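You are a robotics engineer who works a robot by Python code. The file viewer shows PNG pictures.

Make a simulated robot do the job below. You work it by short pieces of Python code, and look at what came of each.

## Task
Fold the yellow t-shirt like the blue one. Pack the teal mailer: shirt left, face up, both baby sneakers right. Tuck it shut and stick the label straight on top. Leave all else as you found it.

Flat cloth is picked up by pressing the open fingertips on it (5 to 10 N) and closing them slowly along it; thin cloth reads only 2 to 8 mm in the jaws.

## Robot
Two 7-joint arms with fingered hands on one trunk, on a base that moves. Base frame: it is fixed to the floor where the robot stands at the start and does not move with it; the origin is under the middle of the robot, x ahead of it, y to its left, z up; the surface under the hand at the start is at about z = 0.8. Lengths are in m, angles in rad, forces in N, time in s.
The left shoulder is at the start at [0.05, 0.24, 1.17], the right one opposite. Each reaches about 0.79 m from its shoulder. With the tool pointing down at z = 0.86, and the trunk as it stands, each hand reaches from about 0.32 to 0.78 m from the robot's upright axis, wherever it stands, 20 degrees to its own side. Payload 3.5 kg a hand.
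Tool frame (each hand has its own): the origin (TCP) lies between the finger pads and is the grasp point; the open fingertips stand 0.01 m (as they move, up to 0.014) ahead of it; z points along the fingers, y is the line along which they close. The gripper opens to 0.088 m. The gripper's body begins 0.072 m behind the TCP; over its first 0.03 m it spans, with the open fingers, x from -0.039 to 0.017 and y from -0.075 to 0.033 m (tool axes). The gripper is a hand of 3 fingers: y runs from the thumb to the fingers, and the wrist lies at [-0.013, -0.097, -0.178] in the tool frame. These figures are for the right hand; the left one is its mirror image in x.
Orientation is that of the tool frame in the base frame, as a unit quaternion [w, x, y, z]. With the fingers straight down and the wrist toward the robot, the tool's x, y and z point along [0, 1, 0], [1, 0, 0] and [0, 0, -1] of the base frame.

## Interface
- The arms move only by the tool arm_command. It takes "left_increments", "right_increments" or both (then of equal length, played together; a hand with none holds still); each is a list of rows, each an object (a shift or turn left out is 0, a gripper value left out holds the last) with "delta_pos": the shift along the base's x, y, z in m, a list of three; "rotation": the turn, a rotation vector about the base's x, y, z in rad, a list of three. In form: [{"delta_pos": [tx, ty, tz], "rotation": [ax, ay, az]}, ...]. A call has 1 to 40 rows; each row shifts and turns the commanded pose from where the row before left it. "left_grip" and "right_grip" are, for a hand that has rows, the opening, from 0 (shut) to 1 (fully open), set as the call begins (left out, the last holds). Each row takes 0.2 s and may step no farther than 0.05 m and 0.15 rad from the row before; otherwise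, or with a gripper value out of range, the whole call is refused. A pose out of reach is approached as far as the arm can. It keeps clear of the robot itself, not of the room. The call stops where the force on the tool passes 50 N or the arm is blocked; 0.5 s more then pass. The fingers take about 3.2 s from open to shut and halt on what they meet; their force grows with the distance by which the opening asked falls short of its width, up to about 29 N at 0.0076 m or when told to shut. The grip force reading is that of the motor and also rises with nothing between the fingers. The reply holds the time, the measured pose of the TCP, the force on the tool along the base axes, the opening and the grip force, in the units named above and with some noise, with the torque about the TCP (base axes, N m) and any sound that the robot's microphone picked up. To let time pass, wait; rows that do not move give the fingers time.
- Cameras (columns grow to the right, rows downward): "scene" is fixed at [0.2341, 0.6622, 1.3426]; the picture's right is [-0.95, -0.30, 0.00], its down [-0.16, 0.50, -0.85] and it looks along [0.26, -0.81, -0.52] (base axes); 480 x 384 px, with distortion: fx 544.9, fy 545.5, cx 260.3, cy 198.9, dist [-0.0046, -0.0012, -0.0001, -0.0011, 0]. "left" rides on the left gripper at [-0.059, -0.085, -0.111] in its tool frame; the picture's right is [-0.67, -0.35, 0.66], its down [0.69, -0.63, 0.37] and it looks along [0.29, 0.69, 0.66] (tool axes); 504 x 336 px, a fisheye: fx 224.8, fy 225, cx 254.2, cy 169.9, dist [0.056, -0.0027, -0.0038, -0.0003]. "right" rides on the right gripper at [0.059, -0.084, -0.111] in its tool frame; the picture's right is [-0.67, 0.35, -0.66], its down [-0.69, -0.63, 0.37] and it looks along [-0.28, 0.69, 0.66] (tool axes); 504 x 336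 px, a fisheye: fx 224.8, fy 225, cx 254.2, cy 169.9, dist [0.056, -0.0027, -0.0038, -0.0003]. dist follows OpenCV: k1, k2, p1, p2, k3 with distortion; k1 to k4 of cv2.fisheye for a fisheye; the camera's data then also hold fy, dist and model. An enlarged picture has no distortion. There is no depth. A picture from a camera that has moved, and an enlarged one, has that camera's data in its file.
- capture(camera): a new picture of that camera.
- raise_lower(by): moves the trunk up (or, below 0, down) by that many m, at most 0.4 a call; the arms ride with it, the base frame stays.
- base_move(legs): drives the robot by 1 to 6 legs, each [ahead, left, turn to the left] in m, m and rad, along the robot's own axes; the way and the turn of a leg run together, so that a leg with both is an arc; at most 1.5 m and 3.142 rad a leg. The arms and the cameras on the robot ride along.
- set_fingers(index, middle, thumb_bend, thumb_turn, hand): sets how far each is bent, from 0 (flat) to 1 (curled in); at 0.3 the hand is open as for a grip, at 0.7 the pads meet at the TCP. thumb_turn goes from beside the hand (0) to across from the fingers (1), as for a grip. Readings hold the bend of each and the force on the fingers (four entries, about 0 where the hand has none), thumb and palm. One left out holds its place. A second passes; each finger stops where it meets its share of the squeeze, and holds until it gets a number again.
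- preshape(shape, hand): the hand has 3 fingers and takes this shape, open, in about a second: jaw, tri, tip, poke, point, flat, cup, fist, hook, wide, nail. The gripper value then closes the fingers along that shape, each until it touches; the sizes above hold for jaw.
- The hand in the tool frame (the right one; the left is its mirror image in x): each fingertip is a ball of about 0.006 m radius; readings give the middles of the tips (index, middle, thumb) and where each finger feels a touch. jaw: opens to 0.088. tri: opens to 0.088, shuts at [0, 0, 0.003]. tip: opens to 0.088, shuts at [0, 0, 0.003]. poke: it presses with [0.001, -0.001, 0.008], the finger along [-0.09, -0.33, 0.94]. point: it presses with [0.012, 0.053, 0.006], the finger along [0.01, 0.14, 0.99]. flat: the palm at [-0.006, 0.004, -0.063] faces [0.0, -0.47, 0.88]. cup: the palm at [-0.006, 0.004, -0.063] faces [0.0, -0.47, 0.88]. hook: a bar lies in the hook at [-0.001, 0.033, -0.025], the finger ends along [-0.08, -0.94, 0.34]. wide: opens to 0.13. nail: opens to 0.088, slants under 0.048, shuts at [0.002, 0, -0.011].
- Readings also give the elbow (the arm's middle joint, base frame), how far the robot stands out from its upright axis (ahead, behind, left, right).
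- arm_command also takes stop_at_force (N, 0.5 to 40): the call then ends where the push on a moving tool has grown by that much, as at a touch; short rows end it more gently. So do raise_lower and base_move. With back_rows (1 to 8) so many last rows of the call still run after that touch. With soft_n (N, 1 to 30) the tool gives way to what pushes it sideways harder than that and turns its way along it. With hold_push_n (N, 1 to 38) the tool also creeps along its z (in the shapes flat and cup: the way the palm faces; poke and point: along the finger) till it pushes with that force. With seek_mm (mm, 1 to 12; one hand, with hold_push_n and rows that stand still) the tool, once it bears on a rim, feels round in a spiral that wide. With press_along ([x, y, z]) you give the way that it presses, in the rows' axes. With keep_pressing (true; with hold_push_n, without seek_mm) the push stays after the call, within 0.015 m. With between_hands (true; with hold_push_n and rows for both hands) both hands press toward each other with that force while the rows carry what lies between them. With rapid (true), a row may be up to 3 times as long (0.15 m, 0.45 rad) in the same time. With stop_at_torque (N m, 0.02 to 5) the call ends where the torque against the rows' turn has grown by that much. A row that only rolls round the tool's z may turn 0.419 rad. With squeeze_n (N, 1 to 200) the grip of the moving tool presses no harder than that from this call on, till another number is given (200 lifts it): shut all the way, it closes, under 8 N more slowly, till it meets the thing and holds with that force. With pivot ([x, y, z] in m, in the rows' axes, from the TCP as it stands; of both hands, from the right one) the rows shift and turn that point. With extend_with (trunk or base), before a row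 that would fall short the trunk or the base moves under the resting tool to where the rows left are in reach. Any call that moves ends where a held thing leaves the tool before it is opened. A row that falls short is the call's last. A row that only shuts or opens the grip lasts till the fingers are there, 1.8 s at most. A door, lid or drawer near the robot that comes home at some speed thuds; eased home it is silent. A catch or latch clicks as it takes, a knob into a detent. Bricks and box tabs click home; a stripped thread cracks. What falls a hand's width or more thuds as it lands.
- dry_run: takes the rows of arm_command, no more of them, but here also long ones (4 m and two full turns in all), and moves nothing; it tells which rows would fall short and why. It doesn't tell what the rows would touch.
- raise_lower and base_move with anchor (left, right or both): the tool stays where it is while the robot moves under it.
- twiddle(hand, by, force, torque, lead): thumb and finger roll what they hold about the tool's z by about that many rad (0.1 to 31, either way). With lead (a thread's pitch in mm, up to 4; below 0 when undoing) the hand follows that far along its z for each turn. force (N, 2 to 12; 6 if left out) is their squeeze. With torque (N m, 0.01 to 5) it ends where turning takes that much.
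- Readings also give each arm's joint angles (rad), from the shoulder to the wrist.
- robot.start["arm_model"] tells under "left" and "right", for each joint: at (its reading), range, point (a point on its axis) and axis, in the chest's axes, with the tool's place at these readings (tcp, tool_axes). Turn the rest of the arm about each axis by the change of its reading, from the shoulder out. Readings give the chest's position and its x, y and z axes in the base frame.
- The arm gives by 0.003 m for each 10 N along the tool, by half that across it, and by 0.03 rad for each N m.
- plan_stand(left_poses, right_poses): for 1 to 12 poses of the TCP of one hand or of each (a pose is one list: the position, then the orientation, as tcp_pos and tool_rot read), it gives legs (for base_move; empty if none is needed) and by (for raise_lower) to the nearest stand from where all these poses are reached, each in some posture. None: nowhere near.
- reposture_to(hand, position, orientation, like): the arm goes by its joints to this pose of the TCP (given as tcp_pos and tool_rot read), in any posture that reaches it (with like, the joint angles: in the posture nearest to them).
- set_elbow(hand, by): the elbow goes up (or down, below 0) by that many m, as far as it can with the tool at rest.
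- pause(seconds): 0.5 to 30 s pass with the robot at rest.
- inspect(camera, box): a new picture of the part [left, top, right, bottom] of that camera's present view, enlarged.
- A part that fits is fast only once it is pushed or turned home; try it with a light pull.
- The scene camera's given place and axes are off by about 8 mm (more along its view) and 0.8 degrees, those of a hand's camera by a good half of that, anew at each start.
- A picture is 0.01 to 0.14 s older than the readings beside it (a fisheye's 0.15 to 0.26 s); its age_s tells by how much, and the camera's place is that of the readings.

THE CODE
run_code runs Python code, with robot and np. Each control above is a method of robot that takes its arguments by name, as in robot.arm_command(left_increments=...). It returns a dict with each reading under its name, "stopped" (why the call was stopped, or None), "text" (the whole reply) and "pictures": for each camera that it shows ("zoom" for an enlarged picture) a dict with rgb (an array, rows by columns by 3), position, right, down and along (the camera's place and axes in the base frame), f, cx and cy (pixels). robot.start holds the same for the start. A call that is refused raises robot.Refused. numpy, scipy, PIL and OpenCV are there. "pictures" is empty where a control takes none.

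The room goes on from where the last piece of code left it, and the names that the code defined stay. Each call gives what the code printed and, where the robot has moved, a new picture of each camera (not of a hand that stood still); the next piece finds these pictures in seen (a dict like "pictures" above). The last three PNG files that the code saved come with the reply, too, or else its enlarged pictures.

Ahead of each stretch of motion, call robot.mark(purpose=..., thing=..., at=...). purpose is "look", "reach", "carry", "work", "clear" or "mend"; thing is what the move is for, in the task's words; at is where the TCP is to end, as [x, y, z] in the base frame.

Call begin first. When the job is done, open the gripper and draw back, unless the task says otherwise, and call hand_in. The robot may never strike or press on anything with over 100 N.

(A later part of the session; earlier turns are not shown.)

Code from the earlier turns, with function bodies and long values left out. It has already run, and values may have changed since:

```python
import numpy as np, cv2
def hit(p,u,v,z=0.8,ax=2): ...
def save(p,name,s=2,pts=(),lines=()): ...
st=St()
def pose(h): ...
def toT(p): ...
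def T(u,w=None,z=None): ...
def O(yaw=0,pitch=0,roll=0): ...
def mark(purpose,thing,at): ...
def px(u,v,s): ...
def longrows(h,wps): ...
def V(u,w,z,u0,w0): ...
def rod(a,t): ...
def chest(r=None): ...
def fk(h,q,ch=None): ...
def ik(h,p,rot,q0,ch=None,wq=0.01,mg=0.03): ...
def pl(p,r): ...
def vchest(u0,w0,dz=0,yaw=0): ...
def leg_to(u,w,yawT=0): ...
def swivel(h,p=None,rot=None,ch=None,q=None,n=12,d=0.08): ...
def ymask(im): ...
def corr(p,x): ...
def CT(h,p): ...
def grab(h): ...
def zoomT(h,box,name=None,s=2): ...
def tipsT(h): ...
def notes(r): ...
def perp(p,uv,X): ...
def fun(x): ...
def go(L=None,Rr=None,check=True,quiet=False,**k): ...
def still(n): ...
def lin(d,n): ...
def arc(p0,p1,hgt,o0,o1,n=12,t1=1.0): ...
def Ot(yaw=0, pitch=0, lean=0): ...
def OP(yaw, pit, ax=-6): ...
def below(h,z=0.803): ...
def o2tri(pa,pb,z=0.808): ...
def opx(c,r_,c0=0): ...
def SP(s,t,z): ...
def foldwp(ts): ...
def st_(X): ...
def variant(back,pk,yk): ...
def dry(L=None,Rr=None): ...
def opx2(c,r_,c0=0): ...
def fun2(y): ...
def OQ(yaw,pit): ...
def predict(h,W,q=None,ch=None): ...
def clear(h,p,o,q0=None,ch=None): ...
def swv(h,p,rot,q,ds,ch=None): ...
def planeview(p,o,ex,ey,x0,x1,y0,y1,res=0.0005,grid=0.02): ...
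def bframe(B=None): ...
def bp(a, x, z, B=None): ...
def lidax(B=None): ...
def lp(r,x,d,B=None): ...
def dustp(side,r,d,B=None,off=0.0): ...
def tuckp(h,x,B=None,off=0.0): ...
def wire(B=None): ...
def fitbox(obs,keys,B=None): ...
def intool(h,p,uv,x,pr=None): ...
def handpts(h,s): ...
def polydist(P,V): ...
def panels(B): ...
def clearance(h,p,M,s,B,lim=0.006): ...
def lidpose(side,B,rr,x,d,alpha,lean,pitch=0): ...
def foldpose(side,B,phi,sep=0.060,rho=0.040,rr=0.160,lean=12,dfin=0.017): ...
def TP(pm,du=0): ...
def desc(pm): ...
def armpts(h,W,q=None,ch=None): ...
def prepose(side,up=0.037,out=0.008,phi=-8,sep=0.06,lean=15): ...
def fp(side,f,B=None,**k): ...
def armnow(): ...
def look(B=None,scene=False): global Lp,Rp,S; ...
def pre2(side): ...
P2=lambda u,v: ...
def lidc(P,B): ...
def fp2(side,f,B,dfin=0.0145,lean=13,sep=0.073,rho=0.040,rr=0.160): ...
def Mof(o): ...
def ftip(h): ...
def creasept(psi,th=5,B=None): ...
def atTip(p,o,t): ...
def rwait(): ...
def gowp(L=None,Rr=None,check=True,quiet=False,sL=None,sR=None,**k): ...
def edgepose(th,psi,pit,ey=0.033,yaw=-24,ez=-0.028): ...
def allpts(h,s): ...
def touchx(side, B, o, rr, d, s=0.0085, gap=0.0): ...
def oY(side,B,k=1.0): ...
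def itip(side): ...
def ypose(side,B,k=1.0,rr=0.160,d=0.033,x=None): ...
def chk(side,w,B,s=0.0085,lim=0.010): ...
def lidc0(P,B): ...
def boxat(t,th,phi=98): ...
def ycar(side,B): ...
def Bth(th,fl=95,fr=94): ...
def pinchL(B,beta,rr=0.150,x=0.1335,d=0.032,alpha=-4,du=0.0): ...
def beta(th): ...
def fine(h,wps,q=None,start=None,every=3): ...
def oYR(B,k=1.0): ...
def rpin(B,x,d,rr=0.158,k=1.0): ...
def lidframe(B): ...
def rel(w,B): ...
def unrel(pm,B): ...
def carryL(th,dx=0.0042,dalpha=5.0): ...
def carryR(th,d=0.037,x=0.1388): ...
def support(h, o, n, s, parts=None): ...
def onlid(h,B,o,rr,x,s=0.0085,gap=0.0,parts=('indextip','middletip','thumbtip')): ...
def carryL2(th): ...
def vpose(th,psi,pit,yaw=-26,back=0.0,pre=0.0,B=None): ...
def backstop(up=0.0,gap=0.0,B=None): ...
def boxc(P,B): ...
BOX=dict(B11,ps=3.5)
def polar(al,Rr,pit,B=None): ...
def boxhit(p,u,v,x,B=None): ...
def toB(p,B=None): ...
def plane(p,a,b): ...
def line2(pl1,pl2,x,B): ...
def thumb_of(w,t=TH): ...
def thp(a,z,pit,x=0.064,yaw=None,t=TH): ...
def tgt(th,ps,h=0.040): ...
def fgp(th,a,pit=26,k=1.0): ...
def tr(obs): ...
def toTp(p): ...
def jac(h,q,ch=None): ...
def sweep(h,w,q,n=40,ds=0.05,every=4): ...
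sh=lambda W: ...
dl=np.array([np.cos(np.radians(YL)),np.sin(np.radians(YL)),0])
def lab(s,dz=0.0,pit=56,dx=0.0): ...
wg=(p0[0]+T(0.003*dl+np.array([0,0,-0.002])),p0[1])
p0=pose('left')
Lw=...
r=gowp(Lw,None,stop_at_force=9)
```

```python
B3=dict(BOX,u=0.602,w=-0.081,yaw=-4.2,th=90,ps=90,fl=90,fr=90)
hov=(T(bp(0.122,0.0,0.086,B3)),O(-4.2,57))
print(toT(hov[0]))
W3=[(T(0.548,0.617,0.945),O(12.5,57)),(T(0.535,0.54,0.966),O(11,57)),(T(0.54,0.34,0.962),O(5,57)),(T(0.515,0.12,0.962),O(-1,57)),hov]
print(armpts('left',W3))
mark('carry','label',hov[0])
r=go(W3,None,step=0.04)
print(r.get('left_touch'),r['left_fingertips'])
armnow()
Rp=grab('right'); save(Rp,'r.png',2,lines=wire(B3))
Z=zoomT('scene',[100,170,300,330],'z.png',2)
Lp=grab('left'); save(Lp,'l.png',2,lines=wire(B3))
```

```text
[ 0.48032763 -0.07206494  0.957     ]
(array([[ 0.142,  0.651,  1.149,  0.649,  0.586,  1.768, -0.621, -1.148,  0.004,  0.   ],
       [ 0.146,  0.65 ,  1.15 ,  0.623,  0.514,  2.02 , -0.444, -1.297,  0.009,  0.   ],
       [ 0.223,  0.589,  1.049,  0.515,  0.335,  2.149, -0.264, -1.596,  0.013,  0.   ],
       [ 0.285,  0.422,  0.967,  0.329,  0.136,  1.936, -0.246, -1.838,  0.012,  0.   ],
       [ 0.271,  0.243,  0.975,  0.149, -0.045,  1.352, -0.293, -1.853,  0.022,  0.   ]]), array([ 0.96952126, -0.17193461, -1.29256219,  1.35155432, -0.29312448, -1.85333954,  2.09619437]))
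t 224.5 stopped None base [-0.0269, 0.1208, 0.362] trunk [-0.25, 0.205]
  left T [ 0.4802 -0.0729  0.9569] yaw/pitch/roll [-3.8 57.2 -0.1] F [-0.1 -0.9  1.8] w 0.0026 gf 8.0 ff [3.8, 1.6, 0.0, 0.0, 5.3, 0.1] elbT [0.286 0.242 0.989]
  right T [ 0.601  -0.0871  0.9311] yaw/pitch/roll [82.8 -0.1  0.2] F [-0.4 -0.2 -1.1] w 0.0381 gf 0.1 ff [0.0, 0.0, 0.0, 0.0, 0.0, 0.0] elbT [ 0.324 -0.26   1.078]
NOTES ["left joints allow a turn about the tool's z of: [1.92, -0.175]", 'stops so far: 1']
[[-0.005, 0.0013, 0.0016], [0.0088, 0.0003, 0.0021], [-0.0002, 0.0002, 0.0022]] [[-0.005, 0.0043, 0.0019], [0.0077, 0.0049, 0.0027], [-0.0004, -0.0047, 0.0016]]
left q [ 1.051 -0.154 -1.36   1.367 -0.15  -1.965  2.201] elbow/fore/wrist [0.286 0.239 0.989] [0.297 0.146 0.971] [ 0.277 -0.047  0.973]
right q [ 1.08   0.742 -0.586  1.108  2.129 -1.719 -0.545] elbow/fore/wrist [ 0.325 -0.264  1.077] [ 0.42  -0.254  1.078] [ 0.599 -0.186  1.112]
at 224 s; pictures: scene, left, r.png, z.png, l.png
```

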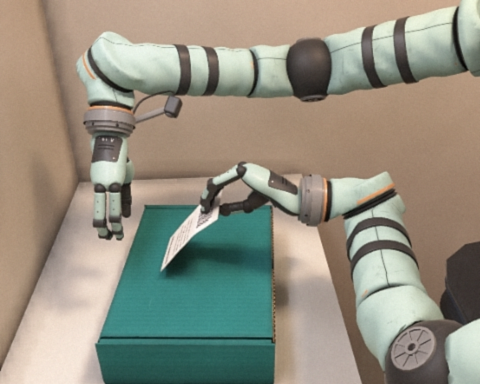

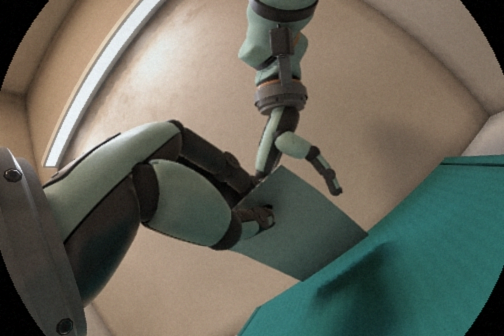

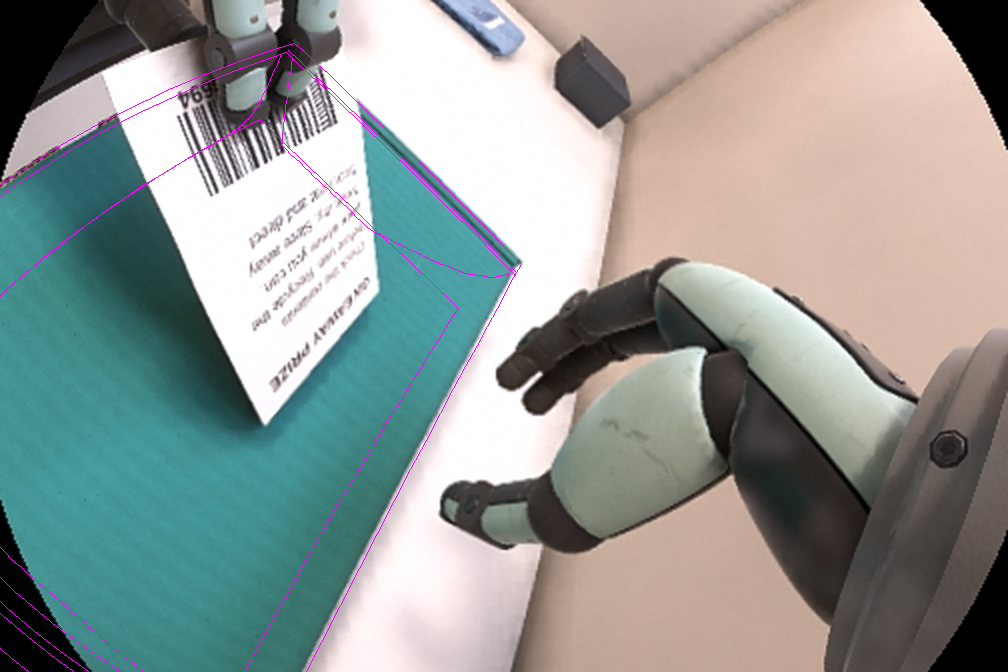

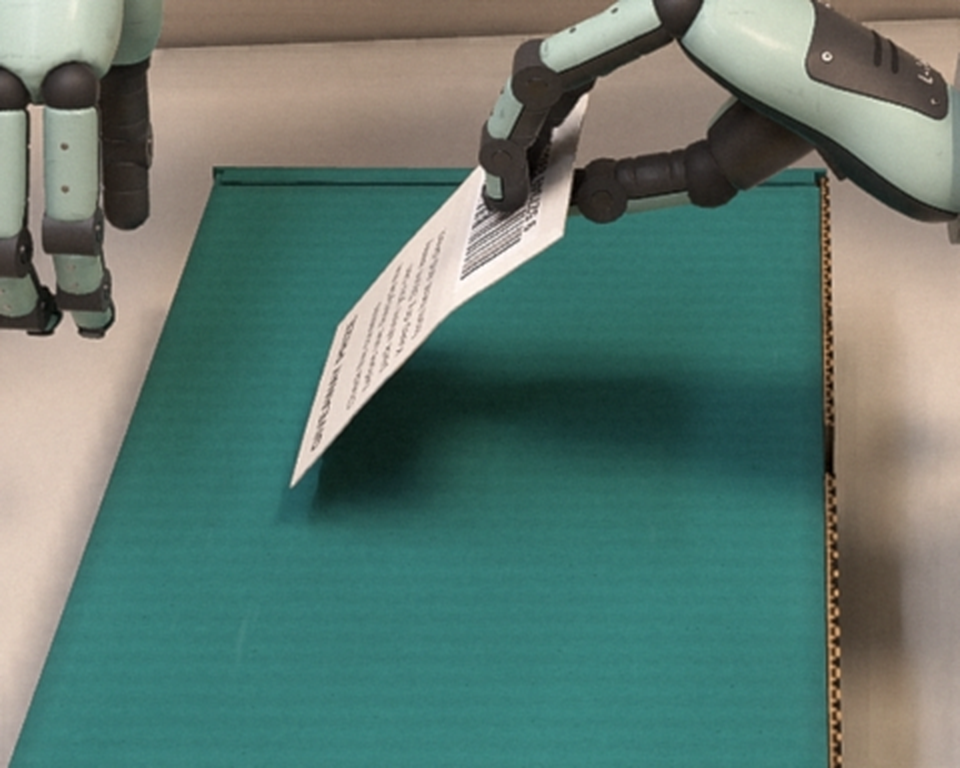

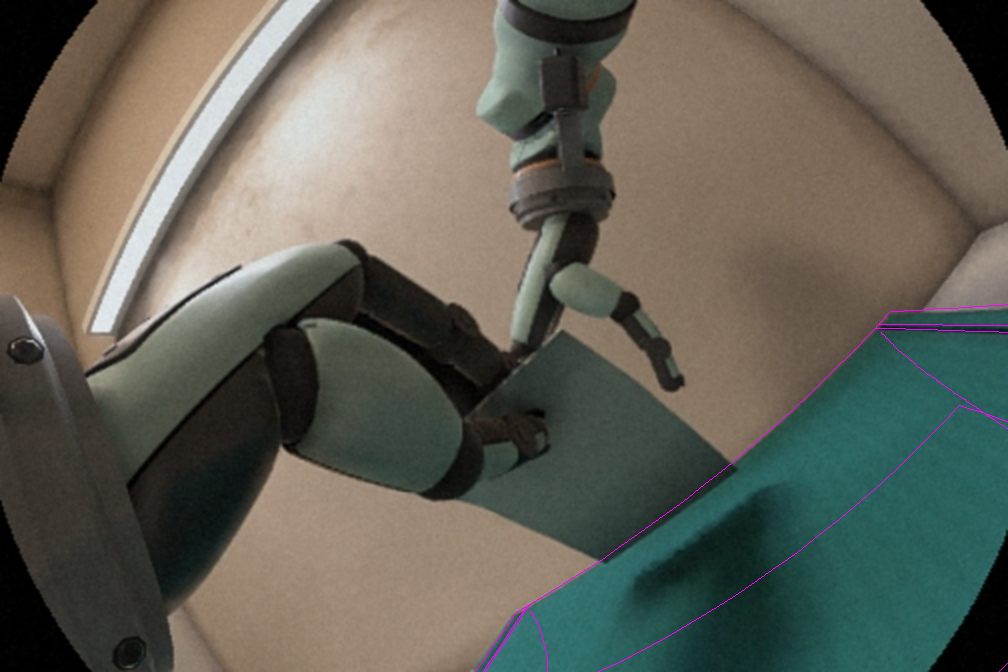

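```python
Zs=Z
Zr=zoomT('right',[100,110,280,240],'z.png',2)
Zl=zoomT('left',[270,150,400,300],'z2.png',2)
Zs2=zoomT('scene',[90,190,290,350],'z3.png',2)
```

```text
at 224 s; pictures: z.png, z2.png, z3.png
```

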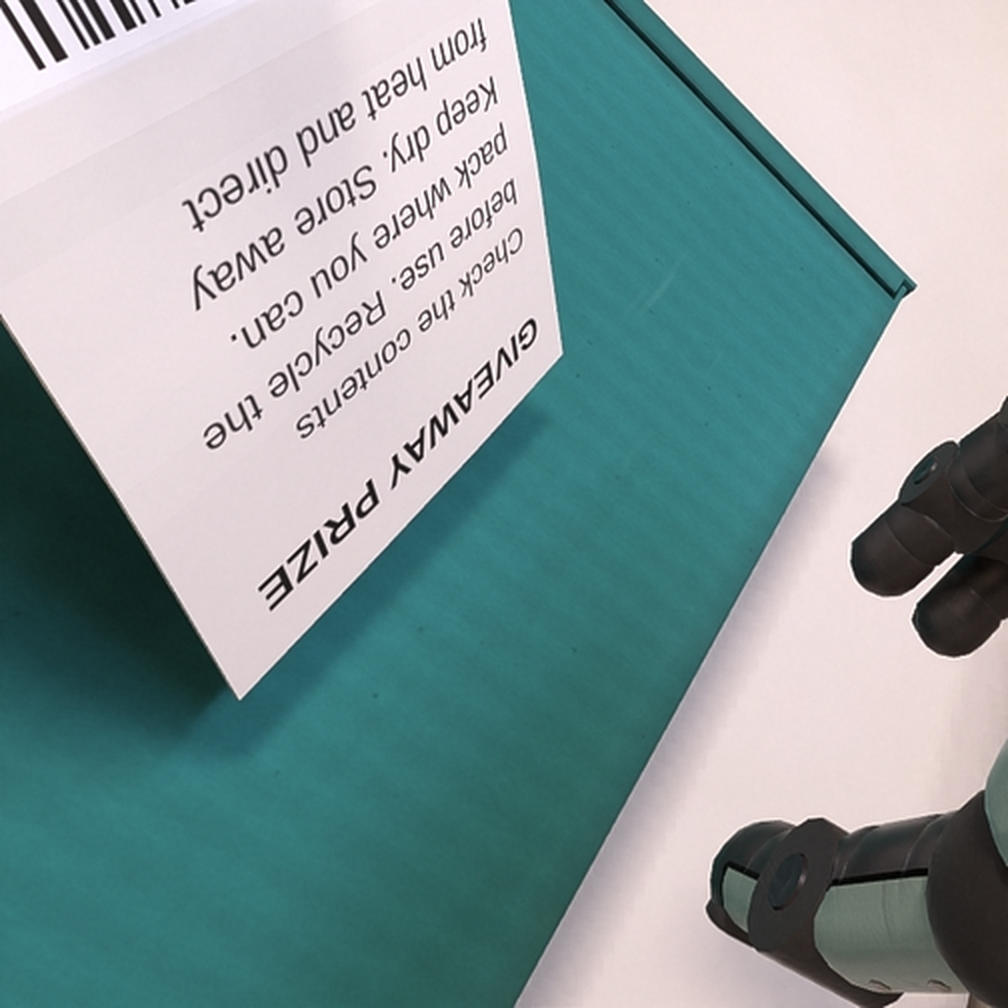

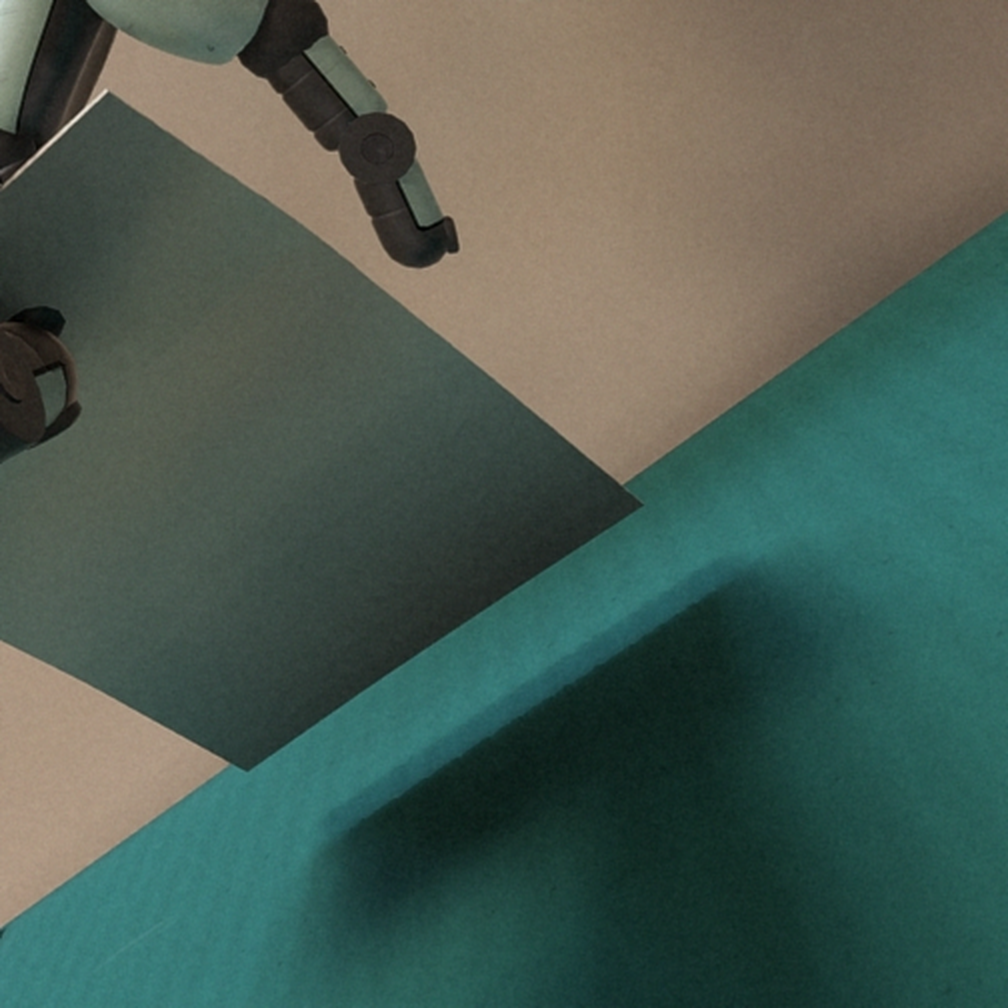

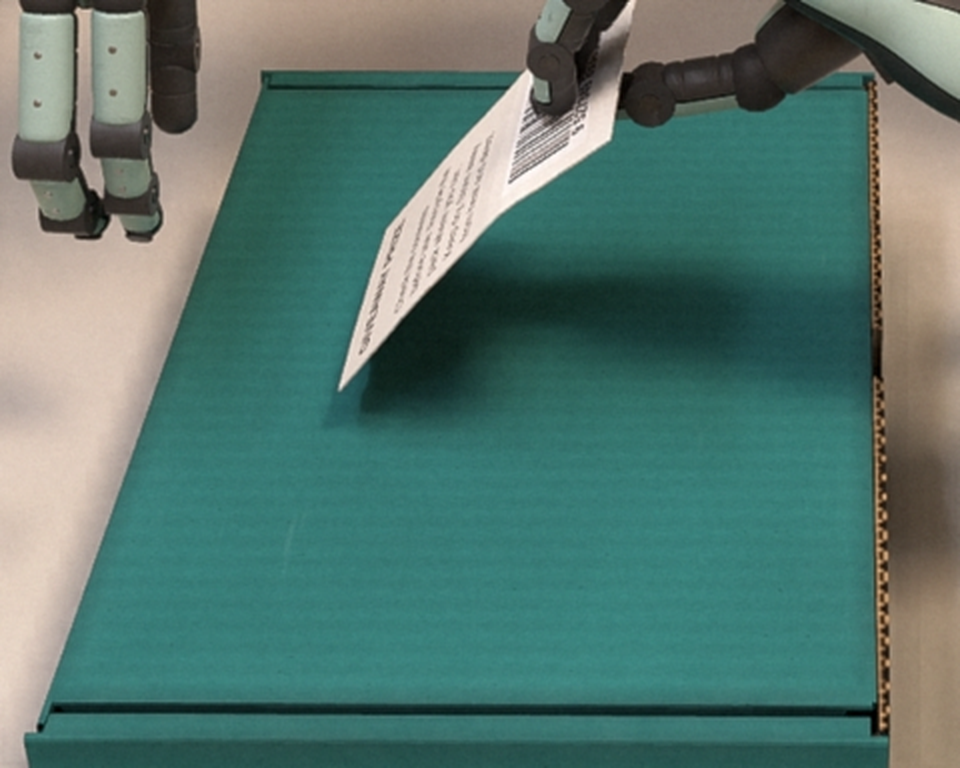

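```python
FLc,e1=tr([(Zr,563,353),(Zl,248,771),(Zs2,339,390)]); FRc,e2=tr([(Zr,240,700),(Zl,643,505),(Zs2,386,229)])
print(toB(FLc,B3).round(4),e1,toB(FRc,B3).round(4),e2)
a,_=tr([(Zr,563,353),(Zl,248,771)]); b,_=tr([(Zr,240,700),(Zl,643,505)]); print(toB(a,B3).round(4),toB(b,B3).round(4),np.linalg.norm(a-b))
NRc,e3=tr([(Rp,104,73),(Zl,106,91),(Zs,587,96)]); print('NR',toB(NRc,B3).round(4),e3)
def dirn(p1,p2): d=np.cross(p1[0],p2[0]); d/=np.linalg.norm(d); d*=np.sign(d[1]); return np.degrees(np.arctan2(-d[0],d[1])).round(2),np.degrees(np.arcsin(d[2])).round(2)
lr=plane(Zr,(563,353),(240,700)); ll=plane(Zl,(248,771),(643,505)); ls=plane(Zs2,(339,390),(386,229))
br=plane(Zr,(897,312),(516,1005)); bl=plane(Zl,(3,929),(1005,213)); bs=plane(Zs2,(45,708),(262,88))
print('label yaw/roll',dirn(lr,ll),dirn(ls,ll),dirn(lr,ls)); print('box',dirn(br,bl),dirn(bs,bl),dirn(br,bs))
for nm,p,u,v in [('BL',Zr,917,287),('BLs',Zs2,24,735),('FLs',Zs2,889,738),('BRs',Zs2,262,71),('FRs',Zs2,873,73)]: print(nm,toB(hit(p,*P2(u,v),0.870),B3).round(4))
print('lid back edge',line2(br,bl,0,B3).round(4))
```

```text
[0.058  0.0408 0.0151] [0.5 0.8 0.7] [ 0.0595 -0.0352  0.0142] [0.3 0.9 0.9]
[0.0575 0.0416 0.0142] [ 0.0592 -0.0347  0.0132] 0.07636952257957395
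NR [ 0.1368 -0.0336  0.0962] [0.2 0.9 1.1]
label yaw/roll (np.float64(-5.41), np.float64(0.66)) (np.float64(-5.08), np.float64(0.77)) (np.float64(-5.45), np.float64(-0.34))
box (np.float64(-4.44), np.float64(-0.15)) (np.float64(-4.04), np.float64(-0.02)) (np.float64(-9.96), np.float64(-14.14))
BL [-0.0016  0.1534 -0.001 ]
BLs [-0.0008  0.1501 -0.001 ]
FLs [ 0.2059  0.1499 -0.001 ]
BRs [-0.0009 -0.1493 -0.001 ]
FRs [ 0.2048 -0.1488 -0.001 ]
lid back edge [ 0.0004 -0.     -0.0014]
at 224 s; pictures: none, as the robot has not moved
```

```python
print(st.r['right_fingertips'], toB(toT(pose('left')[0]),B3), toB(toT(pose('right')[0]),B3))
YP=-3.8+1.0
def pl(a,z,x=-0.0015,pit=57): return (T(bp(a,x-0.0015,z,B3)),O(YP,pit))
Lw=[pl(0.119,0.083,0.001),pl(0.112,0.076),pl(0.1095,0.070),pl(0.113,0.0645),pl(0.119,0.057),pl(0.1255,0.048),pl(0.131,0.038),pl(0.135,0.029),pl(0.1368,0.0235),pl(0.1372,0.0215)]
pr0=pose('right'); b0=toB(toT(pr0[0]),B3)
def prr(a,z,x=0.0,yaw=85.8): return (T(bp(a,x,z,B3)),O(yaw,0))
fs=[0,0.02,0.07,0.15,0.28,0.45,0.64,0.82,0.95,1.0]
Rw=[prr(b0[0]+(0.060-b0[0])*f,b0[2]+(0.030-b0[2])*f**2,b0[1]*(1-f),82.8+3*f) for f in fs]
mark('carry','label',Lw[-1][0])
r=gowp(Lw,Rw); cmdL=Lw[-1]; cmdR=Rw[-1]
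print(r.get('left_touch'),r['left_fingertips'])
Zr=zoomT('right',[90,60,330,300],'z.png',2)
Zl=zoomT('left',[220,130,400,300],'z2.png',2)
Zs2=zoomT('scene',[90,190,290,350],'z3.png',2)
```

```text
[[0.0045, 0.0246, 0.003], [-0.0085, 0.0258, 0.0034], [0.0002, -0.0258, 0.0029]] [ 0.12210393 -0.00086238  0.0859    ] [ 0.00053611 -0.00612391  0.0601    ]
t 227.6 stopped None base [-0.0269, 0.1208, 0.362] trunk [-0.25, 0.205]
  left T [ 0.4652 -0.074   0.8927] yaw/pitch/roll [-3.1 56.7 -0.1] F [-0.9 -2.6  1.7] w 0.0026 gf 8.2 ff [3.7, 1.5, 0.0, 0.1, 5.3, 0.0] elbT [0.271 0.229 0.983]
  right T [ 0.5419 -0.0758  0.9012] yaw/pitch/roll [85.7 -0.1  0.2] F [1.4 0.4 0. ] w 0.0381 gf 0.1 ff [0.0, 0.1, 0.1, 0.0, 0.0, 0.1] elbT [ 0.287 -0.293  1.048]
NOTES ["left joints allow a turn about the tool's z of: [1.745, 0.0]", "right joints allow a turn about the tool's z of: [2.443, -1.571]", 'stops so far: 1']
[[-0.0049, 0.0008, 0.0018], [0.0099, 0.0007, 0.0021], [-0.0009, 0.0004, 0.0025]] [[-0.005, 0.0043, 0.0019], [0.0077, 0.0049, 0.0027], [-0.0008, -0.0036, 0.0007]]
at 228 s; pictures: scene, right, left, z.png, z2.png, z3.png
```

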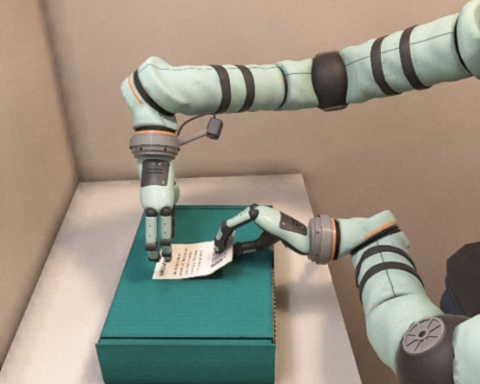

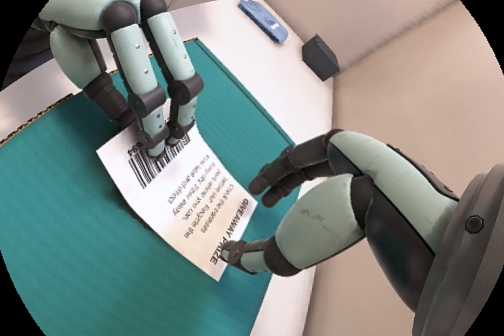

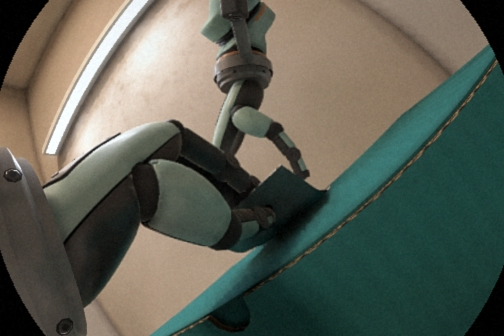

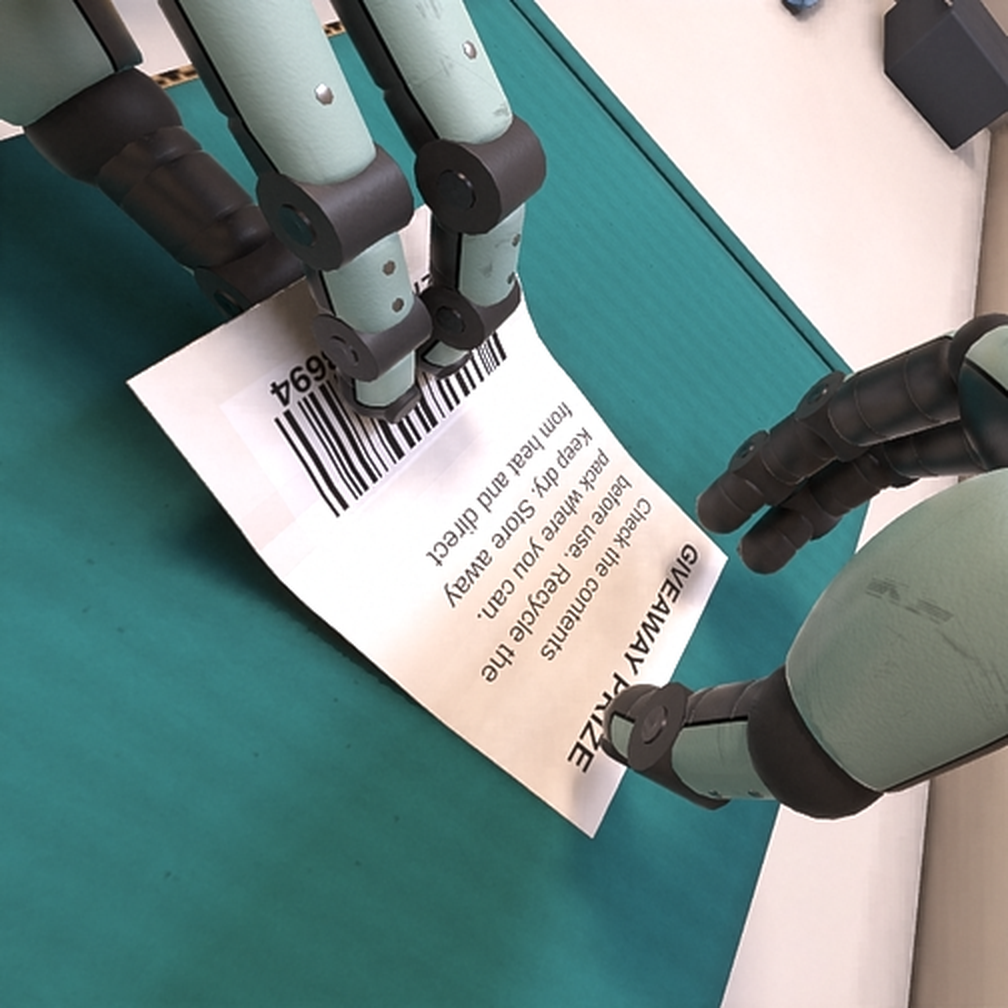

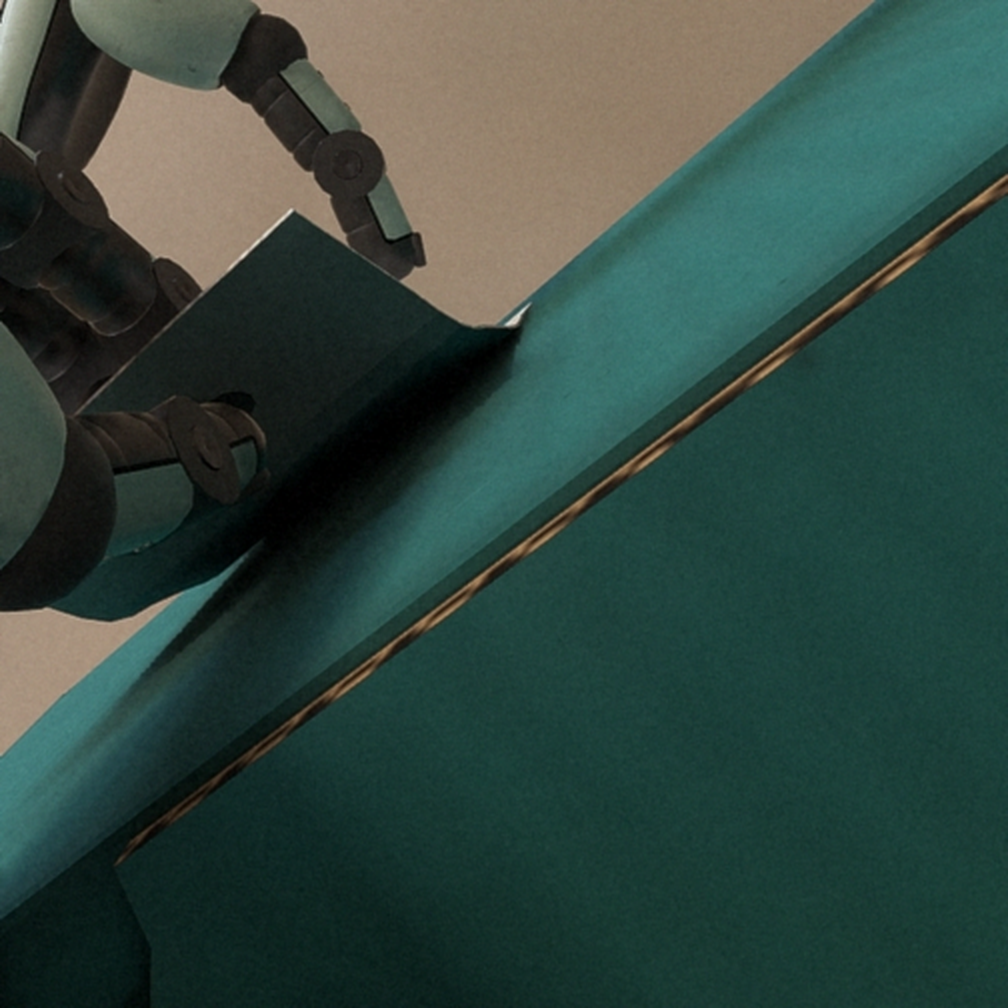

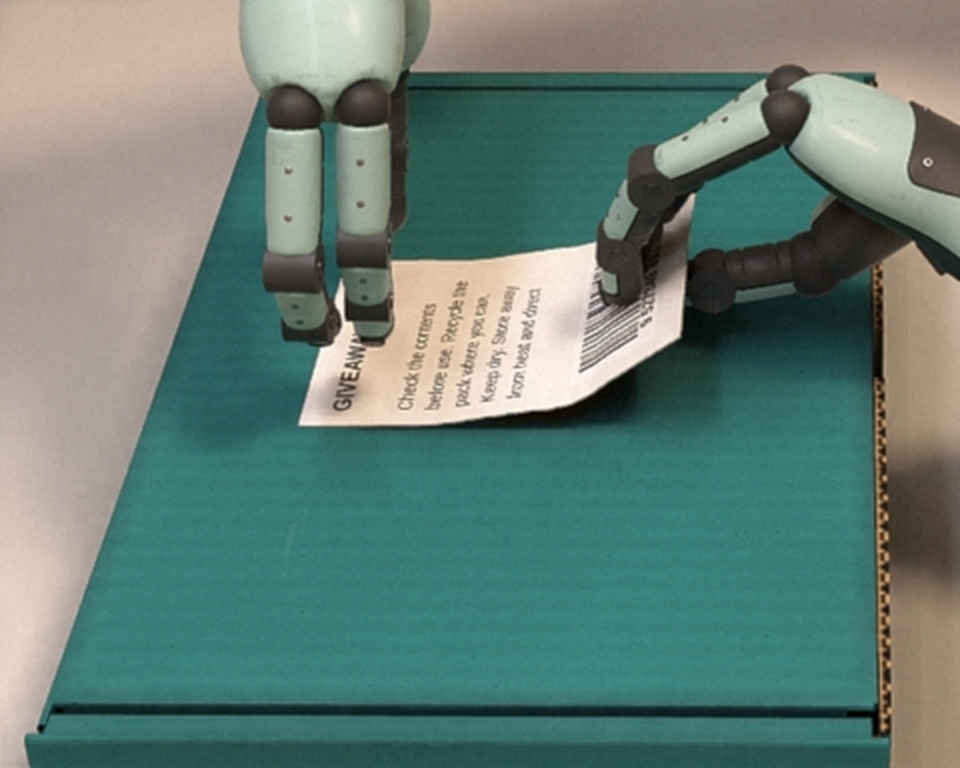

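```python
def onl(p,u,v,z=0.8702): return toB(hit(p,*P2(u,v),z),B3)[:2]
def ang(a,b,alongx=True):
    d=b-a
    return np.degrees(np.arctan2(d[0],d[1]) if alongx else np.arctan2(-d[1],d[0])).round(2)
a,b=onl(Zr,594,838),onl(Zr,728,559); print('right cam: far edge',a.round(4),b.round(4),ang(a,b),' back edge',ang(onl(Zr,727,1005),onl(Zr,779,797)),ang(onl(Zr,727,1005),onl(Zr,866,515)))
a,b=onl(Zs2,341,282),onl(Zs2,299,425); print('scene: far edge',a.round(4),b.round(4),ang(a,b),' back edge',ang(onl(Zs2,262,88),onl(Zs2,45,708)))
a,b=onl(Zs2,299,425),onl(Zs2,425,425); print('side',ang(a,b,False),ang(onl(Zs2,55,703),onl(Zs2,872,707),False))
print(onl(Zs2,425,425))
```

```text
right cam: far edge [ 0.0441 -0.0368] [0.043  0.0404] -0.83  back edge 3.5 0.62
scene: far edge [ 0.0453 -0.0306] [0.0446 0.0354] -0.64  back edge 0.17
side 0.28 -0.06
[0.07942669 0.03520214]
at 228 s; pictures: none, as the robot has not moved
```

```python
Rw=[prr(0.061,z) for z in (0.022,0.014,0.011,0.011,0.011,0.011,0.011)]
mark('work','label',prr(0.061,0.008)[0])
r=gowp(None,Rw,sR=cmdR,hold_push_n=8,keep_pressing=True,squeeze_n=200)
print(r.get('right_touch'),r['right_fingertips'],toB(toT(pose('right')[0]),B3))
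Zr=zoomT('right',[90,60,330,300],'z.png',2)
Zs2=zoomT('scene',[90,190,290,350],'z3.png',2)
```

```text
t 229.5 stopped None base [-0.0269, 0.1208, 0.362] trunk [-0.25, 0.205]
  left T [ 0.4649 -0.0736  0.8929] yaw/pitch/roll [-3.1 56.7 -0.1] F [-1.2 -2.1  1.9] w 0.0015 gf 8.4 ff [3.3, 1.3, 0.0, 0.0, 4.7, 0.1] elbT [0.271 0.229 0.983]
  right T [ 0.5408 -0.0748  0.8803] yaw/pitch/roll [85.6  0.1  0.1] F [1.5 0.7 7.3] w 0.039 gf 0.0 ff [0.0, 4.4, 0.1, 0.0, 2.1, 0.1] elbT [ 0.283 -0.289  1.037]
NOTES ["right joints allow a turn about the tool's z of: [2.443, -3.491]", 'stops so far: 1']
[None, [-0.01, 0.0239, 0.0092], [0.0033, -0.0306, 0.0099]] [[0.0045, 0.0246, 0.003], [-0.0086, 0.0251, 0.0032], [0.0002, -0.0258, 0.0029]] [0.06146889 0.00172249 0.0093    ]
at 230 s; pictures: scene, right, z.png, z3.png
```

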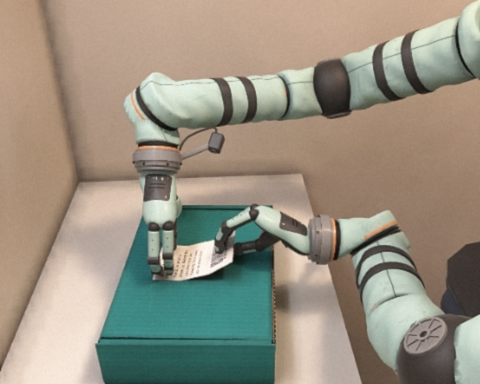

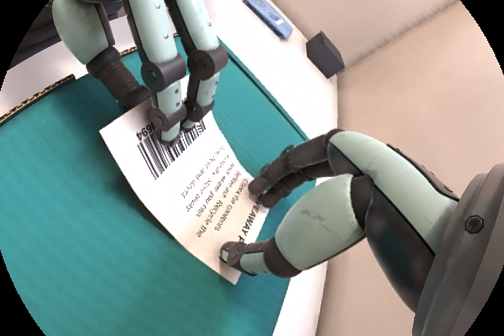

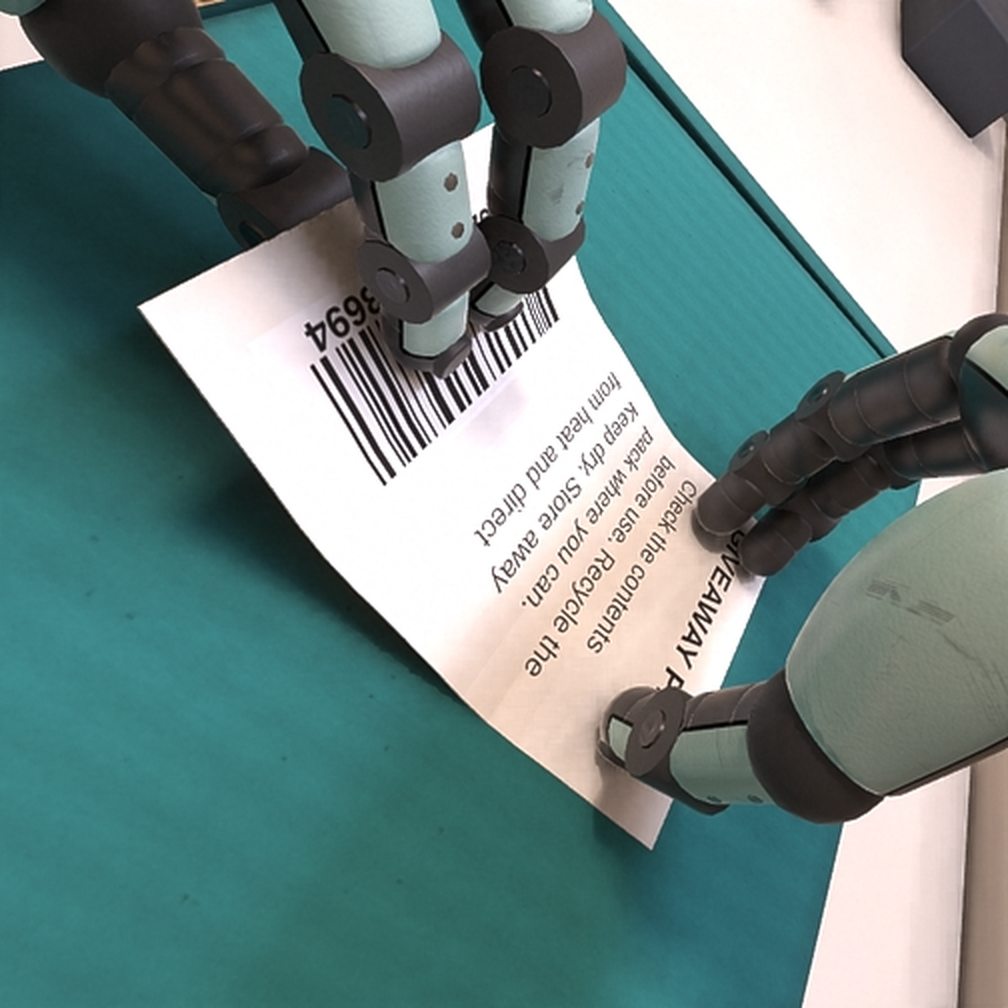

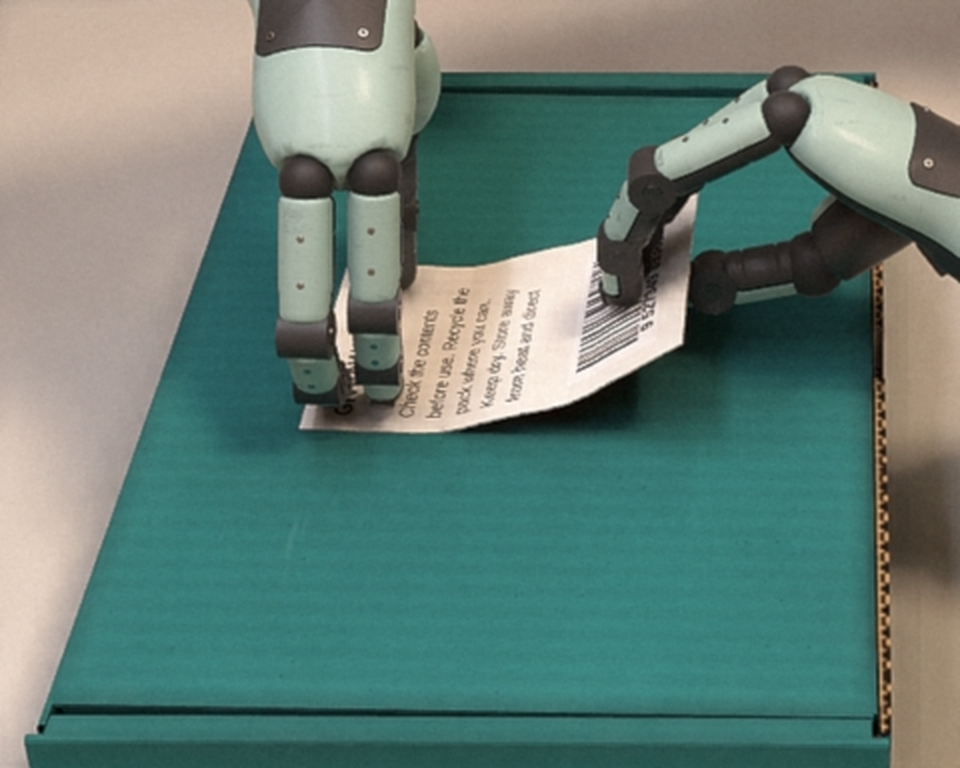

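```python
Lw=[pl(a,z,pit=p) for a,z,p in [(0.1372,0.0225,57),(0.1375,0.024,57),(0.142,0.028,56),(0.152,0.033,53),(0.163,0.039,48),(0.169,0.045,41),(0.167,0.049,34)]]
mark('clear','label',Lw[-1][0])
r=gowp(Lw,None,sL=cmdL,left_grip=0.37); cmdL=Lw[-1]
print(r.get('left_touch'),r['left_fingertips'],r.get('right_touch'))
Zr=zoomT('right',[90,60,330,300],'z.png',2)
Zs2=zoomT('scene',[90,190,290,350],'z3.png',2)
```

```text
t 232.2 stopped None base [-0.0269, 0.1208, 0.362] trunk [-0.25, 0.205]
  left T [ 0.4359 -0.0706  0.9192] yaw/pitch/roll [-3.2 33.9 -0. ] F [-0.8 -0.3  1.1] w 0.0314 gf 0.0 ff [0.0, 0.0, 0.1, 0.1, 0.4, 0.1] elbT [0.293 0.238 1.   ]
  right T [ 0.5407 -0.0752  0.8805] yaw/pitch/roll [85.7  0.2 -0. ] F [-0.8 -0.6  7.2] w 0.039 gf 0.0 ff [0.1, 6.2, 0.0, 0.0, 0.6, 0.0] elbT [ 0.283 -0.29   1.037]
NOTES ["left joints allow a turn about the tool's z of: [1.92, -0.175]", 'stops so far: 1']
[None, None, [0.0007, -0.0207, -0.0103]] [[-0.0049, 0.0217, 0.0037], [0.0097, 0.022, 0.0042], [0.0001, -0.0222, 0.0022]] [None, [-0.0099, 0.0247, 0.01], [0.0029, -0.029, 0.0104]]
at 232 s; pictures: scene, left, z.png, z3.png
```

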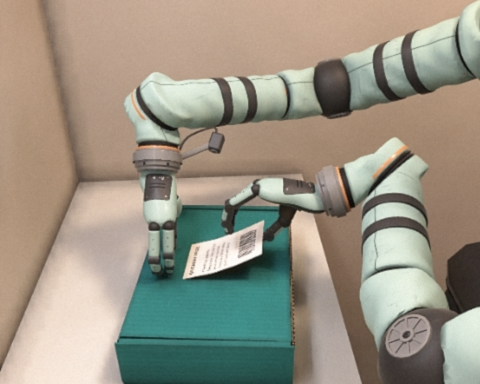

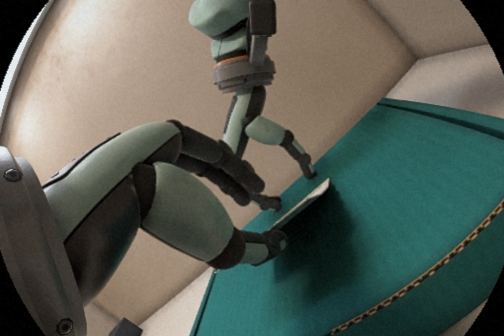

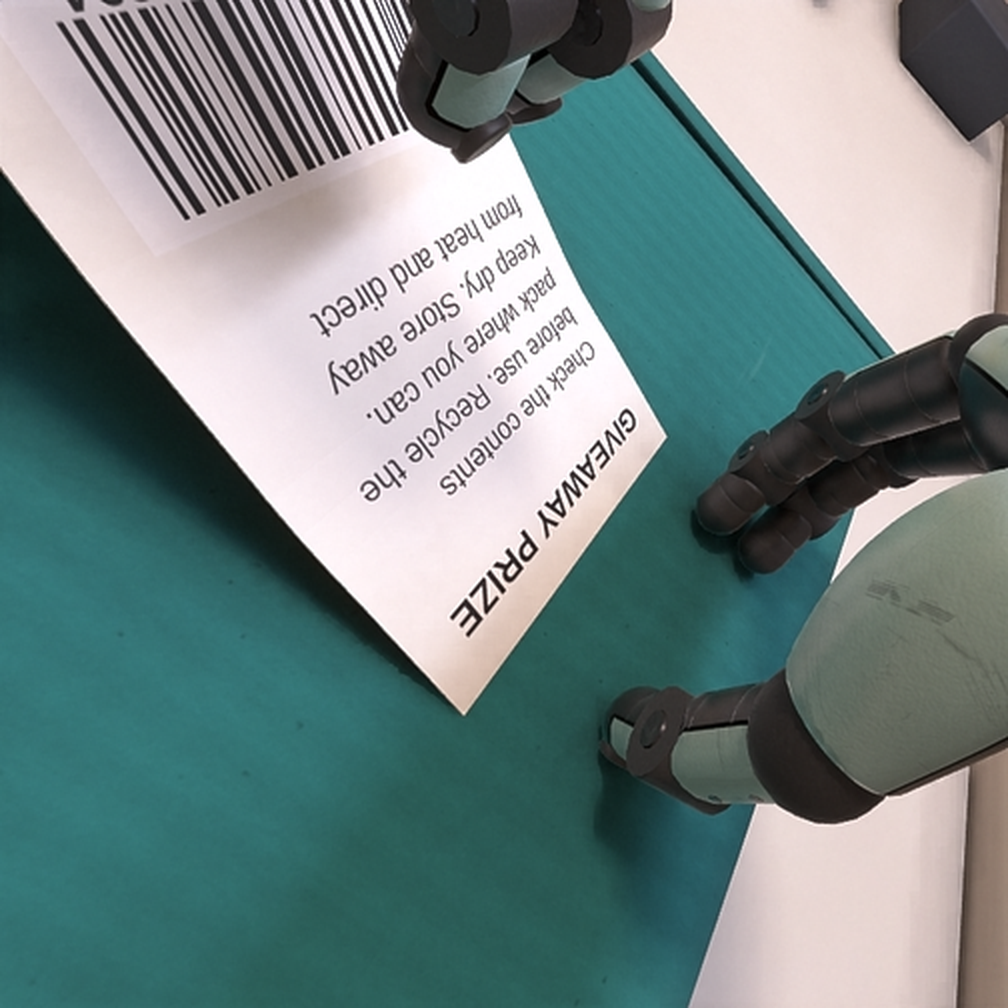

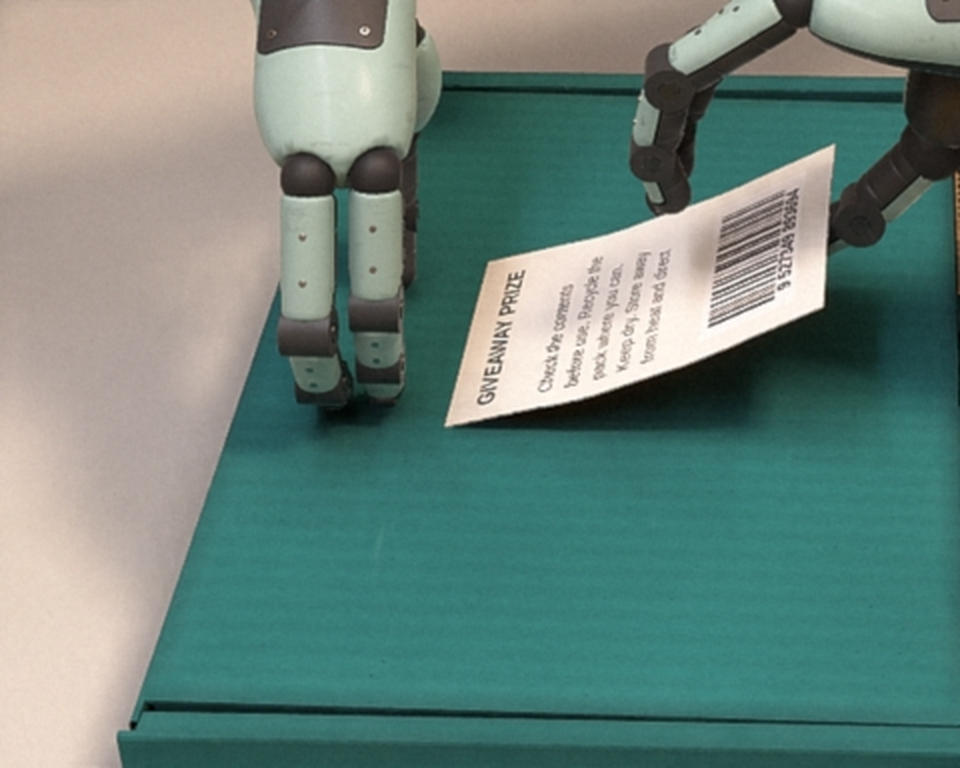

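```python
Zl=zoomT('left',[240,160,350,270],'z2.png',2)
Zs3=zoomT('scene',[105,190,305,350],'z3.png',2)
Rp=grab('right'); save(Rp,'r.png',2)
print({k:v for k,v in st.r.items() if k in('left_bend','left_finger forces','left_fingertips')})
```

```text
{'left_bend': [0.55, 0.55, 0.56, 1.0], 'left_finger forces': [0.0, 0.0, 0.1, 0.1, 0.4, 0.1], 'left_fingertips': [[-0.0049, 0.0217, 0.0037], [0.0097, 0.022, 0.0042], [0.0001, -0.0222, 0.0022]]}
at 232 s; pictures: z2.png, z3.png, r.png
```

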